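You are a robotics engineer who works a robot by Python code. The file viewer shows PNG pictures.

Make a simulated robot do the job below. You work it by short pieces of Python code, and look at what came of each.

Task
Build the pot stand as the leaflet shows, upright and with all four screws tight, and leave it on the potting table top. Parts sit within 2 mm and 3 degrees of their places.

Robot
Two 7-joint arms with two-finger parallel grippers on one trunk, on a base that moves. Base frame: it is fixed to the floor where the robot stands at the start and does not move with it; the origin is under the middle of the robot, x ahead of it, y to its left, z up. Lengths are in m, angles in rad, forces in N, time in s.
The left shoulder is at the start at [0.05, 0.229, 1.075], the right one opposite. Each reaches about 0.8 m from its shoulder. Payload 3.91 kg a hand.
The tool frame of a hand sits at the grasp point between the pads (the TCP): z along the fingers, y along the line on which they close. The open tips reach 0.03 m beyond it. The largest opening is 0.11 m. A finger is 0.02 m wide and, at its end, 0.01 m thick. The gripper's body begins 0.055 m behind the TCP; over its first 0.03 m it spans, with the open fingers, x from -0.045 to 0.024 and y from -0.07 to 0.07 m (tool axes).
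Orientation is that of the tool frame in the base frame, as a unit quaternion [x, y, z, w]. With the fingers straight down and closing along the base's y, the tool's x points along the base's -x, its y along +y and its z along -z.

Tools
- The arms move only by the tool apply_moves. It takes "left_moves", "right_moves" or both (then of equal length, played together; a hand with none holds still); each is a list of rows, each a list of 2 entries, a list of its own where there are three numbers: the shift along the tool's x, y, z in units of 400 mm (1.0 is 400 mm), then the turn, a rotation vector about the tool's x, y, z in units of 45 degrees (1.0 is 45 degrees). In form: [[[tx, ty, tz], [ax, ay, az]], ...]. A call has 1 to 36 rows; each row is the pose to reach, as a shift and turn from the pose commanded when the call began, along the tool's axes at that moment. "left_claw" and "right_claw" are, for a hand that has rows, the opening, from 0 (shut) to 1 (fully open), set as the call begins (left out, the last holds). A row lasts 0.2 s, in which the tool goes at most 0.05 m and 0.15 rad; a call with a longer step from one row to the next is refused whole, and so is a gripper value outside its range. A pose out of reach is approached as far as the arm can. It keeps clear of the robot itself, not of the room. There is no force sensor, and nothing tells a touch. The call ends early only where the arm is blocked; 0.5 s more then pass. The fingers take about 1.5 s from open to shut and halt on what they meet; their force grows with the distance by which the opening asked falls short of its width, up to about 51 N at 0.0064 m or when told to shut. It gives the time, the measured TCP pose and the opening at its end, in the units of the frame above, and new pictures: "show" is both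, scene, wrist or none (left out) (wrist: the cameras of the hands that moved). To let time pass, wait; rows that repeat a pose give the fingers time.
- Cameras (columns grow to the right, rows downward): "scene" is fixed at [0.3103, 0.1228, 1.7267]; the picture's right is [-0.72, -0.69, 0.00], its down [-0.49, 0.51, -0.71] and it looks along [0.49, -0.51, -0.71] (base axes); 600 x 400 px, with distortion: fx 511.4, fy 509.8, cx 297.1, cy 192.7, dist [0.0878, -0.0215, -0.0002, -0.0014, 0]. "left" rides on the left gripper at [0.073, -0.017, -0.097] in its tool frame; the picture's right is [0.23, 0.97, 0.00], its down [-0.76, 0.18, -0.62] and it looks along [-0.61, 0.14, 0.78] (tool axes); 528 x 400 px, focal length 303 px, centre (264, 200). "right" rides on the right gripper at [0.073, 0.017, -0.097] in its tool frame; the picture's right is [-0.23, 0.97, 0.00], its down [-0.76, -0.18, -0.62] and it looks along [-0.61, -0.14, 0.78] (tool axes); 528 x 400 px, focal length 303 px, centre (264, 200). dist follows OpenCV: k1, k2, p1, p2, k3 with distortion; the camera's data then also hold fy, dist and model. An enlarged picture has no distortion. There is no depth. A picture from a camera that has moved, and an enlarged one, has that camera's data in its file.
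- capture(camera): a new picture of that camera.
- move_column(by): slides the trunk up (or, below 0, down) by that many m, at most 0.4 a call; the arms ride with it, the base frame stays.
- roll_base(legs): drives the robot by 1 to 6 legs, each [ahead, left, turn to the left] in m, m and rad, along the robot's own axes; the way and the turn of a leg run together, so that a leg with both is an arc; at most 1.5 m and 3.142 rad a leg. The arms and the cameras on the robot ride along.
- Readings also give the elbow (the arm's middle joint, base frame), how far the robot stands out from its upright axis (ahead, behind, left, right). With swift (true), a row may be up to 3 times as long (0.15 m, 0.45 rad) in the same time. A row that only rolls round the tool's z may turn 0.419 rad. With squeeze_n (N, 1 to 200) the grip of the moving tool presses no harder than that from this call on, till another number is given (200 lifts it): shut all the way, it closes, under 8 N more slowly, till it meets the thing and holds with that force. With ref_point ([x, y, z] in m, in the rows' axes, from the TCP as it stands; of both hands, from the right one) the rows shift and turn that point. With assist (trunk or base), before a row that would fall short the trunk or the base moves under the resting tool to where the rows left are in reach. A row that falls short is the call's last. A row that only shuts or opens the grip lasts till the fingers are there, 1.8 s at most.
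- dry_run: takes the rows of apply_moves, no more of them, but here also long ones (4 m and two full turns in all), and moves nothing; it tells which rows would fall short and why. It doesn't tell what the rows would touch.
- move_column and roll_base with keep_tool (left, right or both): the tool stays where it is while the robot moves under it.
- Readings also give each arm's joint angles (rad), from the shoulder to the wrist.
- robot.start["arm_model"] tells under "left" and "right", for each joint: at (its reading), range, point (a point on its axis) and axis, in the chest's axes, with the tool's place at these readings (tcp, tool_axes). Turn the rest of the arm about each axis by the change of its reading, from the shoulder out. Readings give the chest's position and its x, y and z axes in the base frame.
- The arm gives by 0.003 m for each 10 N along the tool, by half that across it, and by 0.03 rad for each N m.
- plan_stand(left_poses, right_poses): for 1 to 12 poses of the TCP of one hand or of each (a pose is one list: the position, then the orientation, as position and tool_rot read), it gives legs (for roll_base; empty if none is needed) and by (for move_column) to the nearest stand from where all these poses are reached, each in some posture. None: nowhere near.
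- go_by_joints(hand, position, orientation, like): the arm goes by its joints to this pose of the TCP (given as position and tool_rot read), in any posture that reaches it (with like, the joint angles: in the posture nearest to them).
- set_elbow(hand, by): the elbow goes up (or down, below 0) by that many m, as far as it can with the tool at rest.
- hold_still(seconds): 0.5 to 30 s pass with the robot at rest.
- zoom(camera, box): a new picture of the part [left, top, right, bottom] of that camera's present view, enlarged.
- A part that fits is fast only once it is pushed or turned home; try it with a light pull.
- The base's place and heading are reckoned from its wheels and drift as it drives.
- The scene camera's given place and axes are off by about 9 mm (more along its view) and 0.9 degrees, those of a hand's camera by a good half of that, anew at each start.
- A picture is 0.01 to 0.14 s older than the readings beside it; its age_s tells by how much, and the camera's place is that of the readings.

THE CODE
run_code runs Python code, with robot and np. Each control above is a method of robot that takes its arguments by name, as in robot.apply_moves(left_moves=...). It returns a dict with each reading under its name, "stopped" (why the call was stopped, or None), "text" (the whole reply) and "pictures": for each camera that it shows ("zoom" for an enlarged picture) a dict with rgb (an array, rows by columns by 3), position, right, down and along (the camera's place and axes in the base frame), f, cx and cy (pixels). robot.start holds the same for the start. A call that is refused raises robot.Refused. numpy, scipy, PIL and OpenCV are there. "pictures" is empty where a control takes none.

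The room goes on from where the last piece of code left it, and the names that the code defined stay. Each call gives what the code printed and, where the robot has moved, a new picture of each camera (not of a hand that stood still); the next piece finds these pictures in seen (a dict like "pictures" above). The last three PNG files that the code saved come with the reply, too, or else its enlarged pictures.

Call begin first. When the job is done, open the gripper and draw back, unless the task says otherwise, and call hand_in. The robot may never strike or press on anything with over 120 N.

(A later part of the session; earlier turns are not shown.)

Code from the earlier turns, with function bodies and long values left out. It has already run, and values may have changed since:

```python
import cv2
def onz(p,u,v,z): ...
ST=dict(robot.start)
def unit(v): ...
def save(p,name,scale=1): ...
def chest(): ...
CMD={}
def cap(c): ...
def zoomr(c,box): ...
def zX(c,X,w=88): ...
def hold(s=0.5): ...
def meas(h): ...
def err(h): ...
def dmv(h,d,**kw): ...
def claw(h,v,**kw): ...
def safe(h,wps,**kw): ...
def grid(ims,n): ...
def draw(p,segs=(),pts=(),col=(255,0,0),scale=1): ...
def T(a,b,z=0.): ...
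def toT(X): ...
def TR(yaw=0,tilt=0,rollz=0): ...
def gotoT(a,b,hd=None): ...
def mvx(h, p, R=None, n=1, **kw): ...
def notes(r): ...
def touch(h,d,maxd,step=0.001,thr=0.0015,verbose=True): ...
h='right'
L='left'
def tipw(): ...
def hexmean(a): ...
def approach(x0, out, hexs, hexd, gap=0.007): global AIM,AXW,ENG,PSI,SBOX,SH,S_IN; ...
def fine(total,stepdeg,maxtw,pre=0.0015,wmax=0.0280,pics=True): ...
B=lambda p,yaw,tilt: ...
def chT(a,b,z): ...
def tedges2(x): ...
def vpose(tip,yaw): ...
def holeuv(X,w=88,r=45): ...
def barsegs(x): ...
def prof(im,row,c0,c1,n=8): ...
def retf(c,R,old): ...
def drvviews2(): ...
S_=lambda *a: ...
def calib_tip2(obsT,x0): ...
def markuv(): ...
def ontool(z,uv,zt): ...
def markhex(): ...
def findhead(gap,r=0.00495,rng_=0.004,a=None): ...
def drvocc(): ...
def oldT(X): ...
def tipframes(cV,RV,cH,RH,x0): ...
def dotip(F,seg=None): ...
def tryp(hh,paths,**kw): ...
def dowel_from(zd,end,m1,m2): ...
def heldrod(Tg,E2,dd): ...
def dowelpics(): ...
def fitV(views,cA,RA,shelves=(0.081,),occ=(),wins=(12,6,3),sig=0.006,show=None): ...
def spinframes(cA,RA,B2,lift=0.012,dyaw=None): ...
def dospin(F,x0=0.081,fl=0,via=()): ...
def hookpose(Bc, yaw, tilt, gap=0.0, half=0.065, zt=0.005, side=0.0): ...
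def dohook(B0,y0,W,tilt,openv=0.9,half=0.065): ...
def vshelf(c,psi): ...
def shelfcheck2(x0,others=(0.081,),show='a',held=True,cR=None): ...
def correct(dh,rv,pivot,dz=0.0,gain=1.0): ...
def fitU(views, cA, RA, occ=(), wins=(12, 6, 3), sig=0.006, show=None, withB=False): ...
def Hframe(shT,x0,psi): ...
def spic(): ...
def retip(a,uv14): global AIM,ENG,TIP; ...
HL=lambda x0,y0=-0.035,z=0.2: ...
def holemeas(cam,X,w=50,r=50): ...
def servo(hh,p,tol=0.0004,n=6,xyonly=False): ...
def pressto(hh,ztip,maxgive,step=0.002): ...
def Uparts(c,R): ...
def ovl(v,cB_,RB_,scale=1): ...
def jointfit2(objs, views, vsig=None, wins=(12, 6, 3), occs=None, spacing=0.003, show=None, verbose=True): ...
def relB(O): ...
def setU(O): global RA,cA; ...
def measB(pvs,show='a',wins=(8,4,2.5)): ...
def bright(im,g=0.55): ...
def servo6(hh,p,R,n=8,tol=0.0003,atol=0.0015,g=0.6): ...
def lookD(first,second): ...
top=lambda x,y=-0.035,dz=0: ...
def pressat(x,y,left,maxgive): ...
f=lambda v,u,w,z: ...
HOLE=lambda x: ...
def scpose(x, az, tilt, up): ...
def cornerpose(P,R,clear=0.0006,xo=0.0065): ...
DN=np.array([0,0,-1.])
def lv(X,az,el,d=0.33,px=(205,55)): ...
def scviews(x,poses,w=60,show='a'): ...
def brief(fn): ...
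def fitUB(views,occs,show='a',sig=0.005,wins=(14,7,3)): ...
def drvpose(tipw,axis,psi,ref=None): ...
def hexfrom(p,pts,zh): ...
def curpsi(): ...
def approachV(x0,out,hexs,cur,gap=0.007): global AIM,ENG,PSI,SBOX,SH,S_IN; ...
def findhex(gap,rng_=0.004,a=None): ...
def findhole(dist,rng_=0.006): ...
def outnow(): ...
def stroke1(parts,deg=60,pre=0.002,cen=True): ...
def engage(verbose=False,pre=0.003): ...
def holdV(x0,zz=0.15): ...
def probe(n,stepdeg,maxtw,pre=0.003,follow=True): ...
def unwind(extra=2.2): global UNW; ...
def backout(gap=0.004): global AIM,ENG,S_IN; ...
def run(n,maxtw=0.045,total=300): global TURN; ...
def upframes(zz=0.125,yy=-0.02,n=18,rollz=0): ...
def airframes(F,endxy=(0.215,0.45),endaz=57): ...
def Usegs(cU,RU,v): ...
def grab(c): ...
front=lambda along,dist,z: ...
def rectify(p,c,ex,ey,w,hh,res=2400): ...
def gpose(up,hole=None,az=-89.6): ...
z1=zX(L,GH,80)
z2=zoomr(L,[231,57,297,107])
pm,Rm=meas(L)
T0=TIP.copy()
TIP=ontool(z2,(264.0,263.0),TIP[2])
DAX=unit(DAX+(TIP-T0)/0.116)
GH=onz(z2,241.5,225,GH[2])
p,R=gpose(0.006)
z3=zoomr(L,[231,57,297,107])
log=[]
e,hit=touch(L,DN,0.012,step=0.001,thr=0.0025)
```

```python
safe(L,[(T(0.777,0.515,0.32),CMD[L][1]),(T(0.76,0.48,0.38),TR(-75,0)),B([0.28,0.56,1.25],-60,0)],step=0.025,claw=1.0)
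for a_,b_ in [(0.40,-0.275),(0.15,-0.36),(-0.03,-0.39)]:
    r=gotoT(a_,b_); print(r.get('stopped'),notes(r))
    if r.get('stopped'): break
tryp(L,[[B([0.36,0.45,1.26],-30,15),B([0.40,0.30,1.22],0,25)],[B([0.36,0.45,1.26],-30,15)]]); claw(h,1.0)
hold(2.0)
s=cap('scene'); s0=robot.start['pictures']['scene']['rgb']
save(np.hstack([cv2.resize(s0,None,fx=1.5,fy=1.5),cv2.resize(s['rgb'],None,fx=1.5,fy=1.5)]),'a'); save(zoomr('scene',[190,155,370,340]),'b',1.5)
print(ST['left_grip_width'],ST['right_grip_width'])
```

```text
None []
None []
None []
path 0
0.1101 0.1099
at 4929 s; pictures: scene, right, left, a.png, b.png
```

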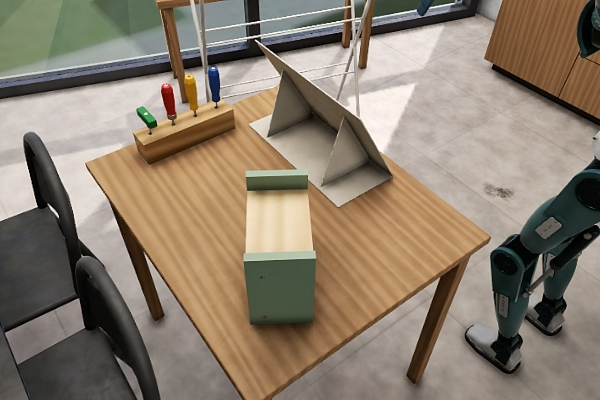

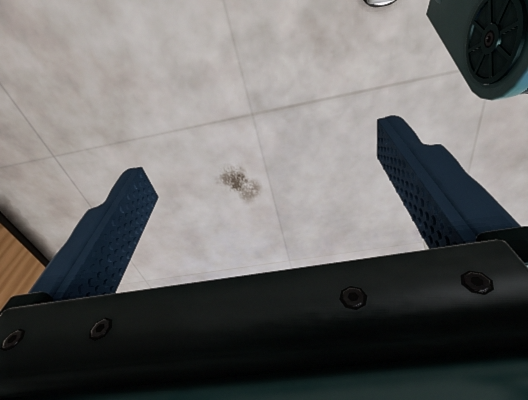

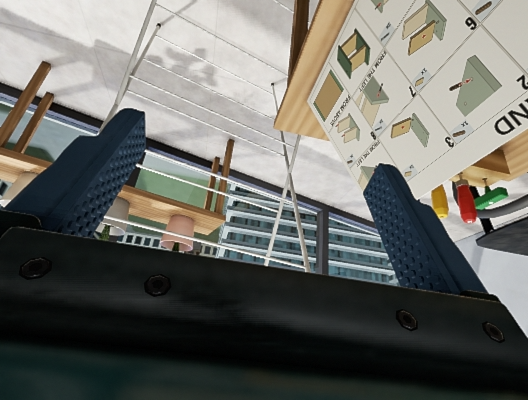

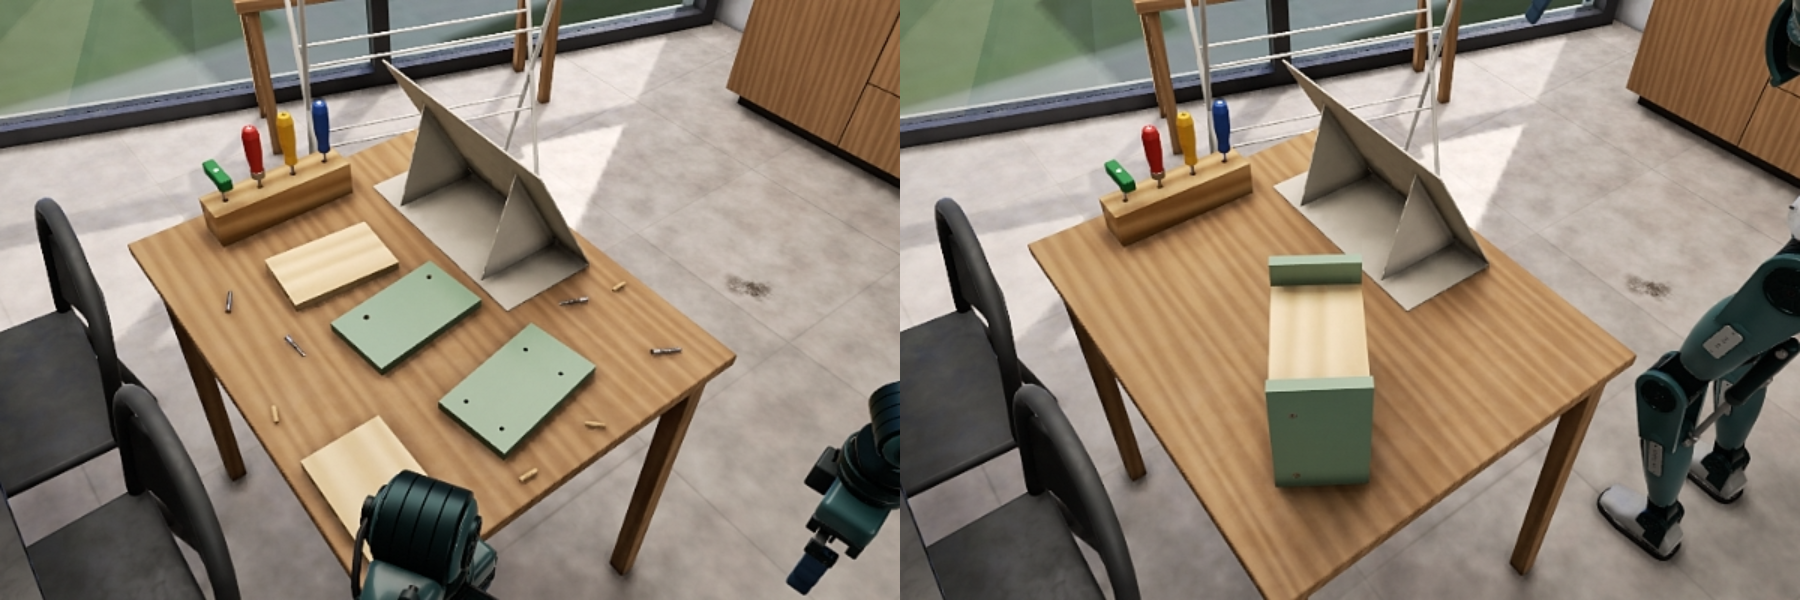

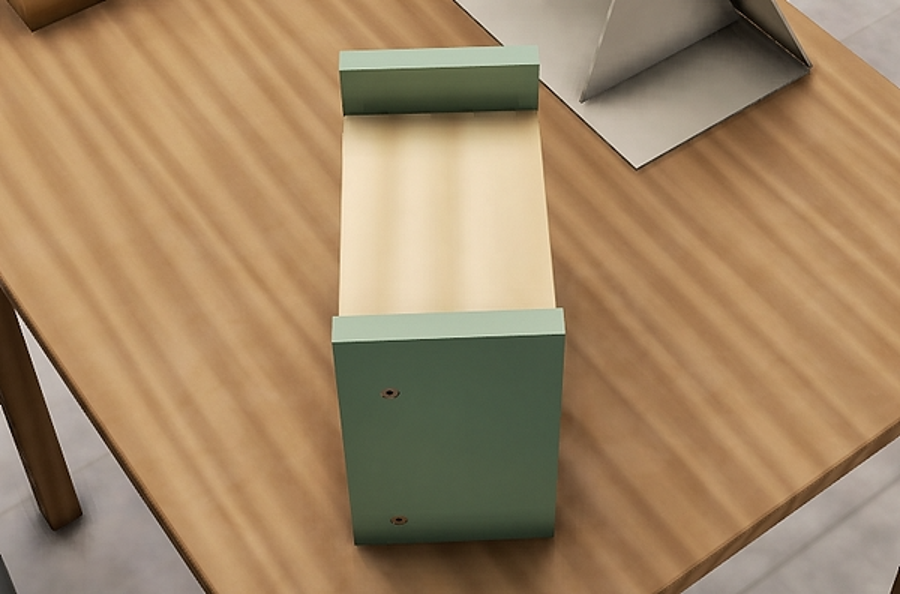

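Request:
hand_in()

```text
Handed in.
```

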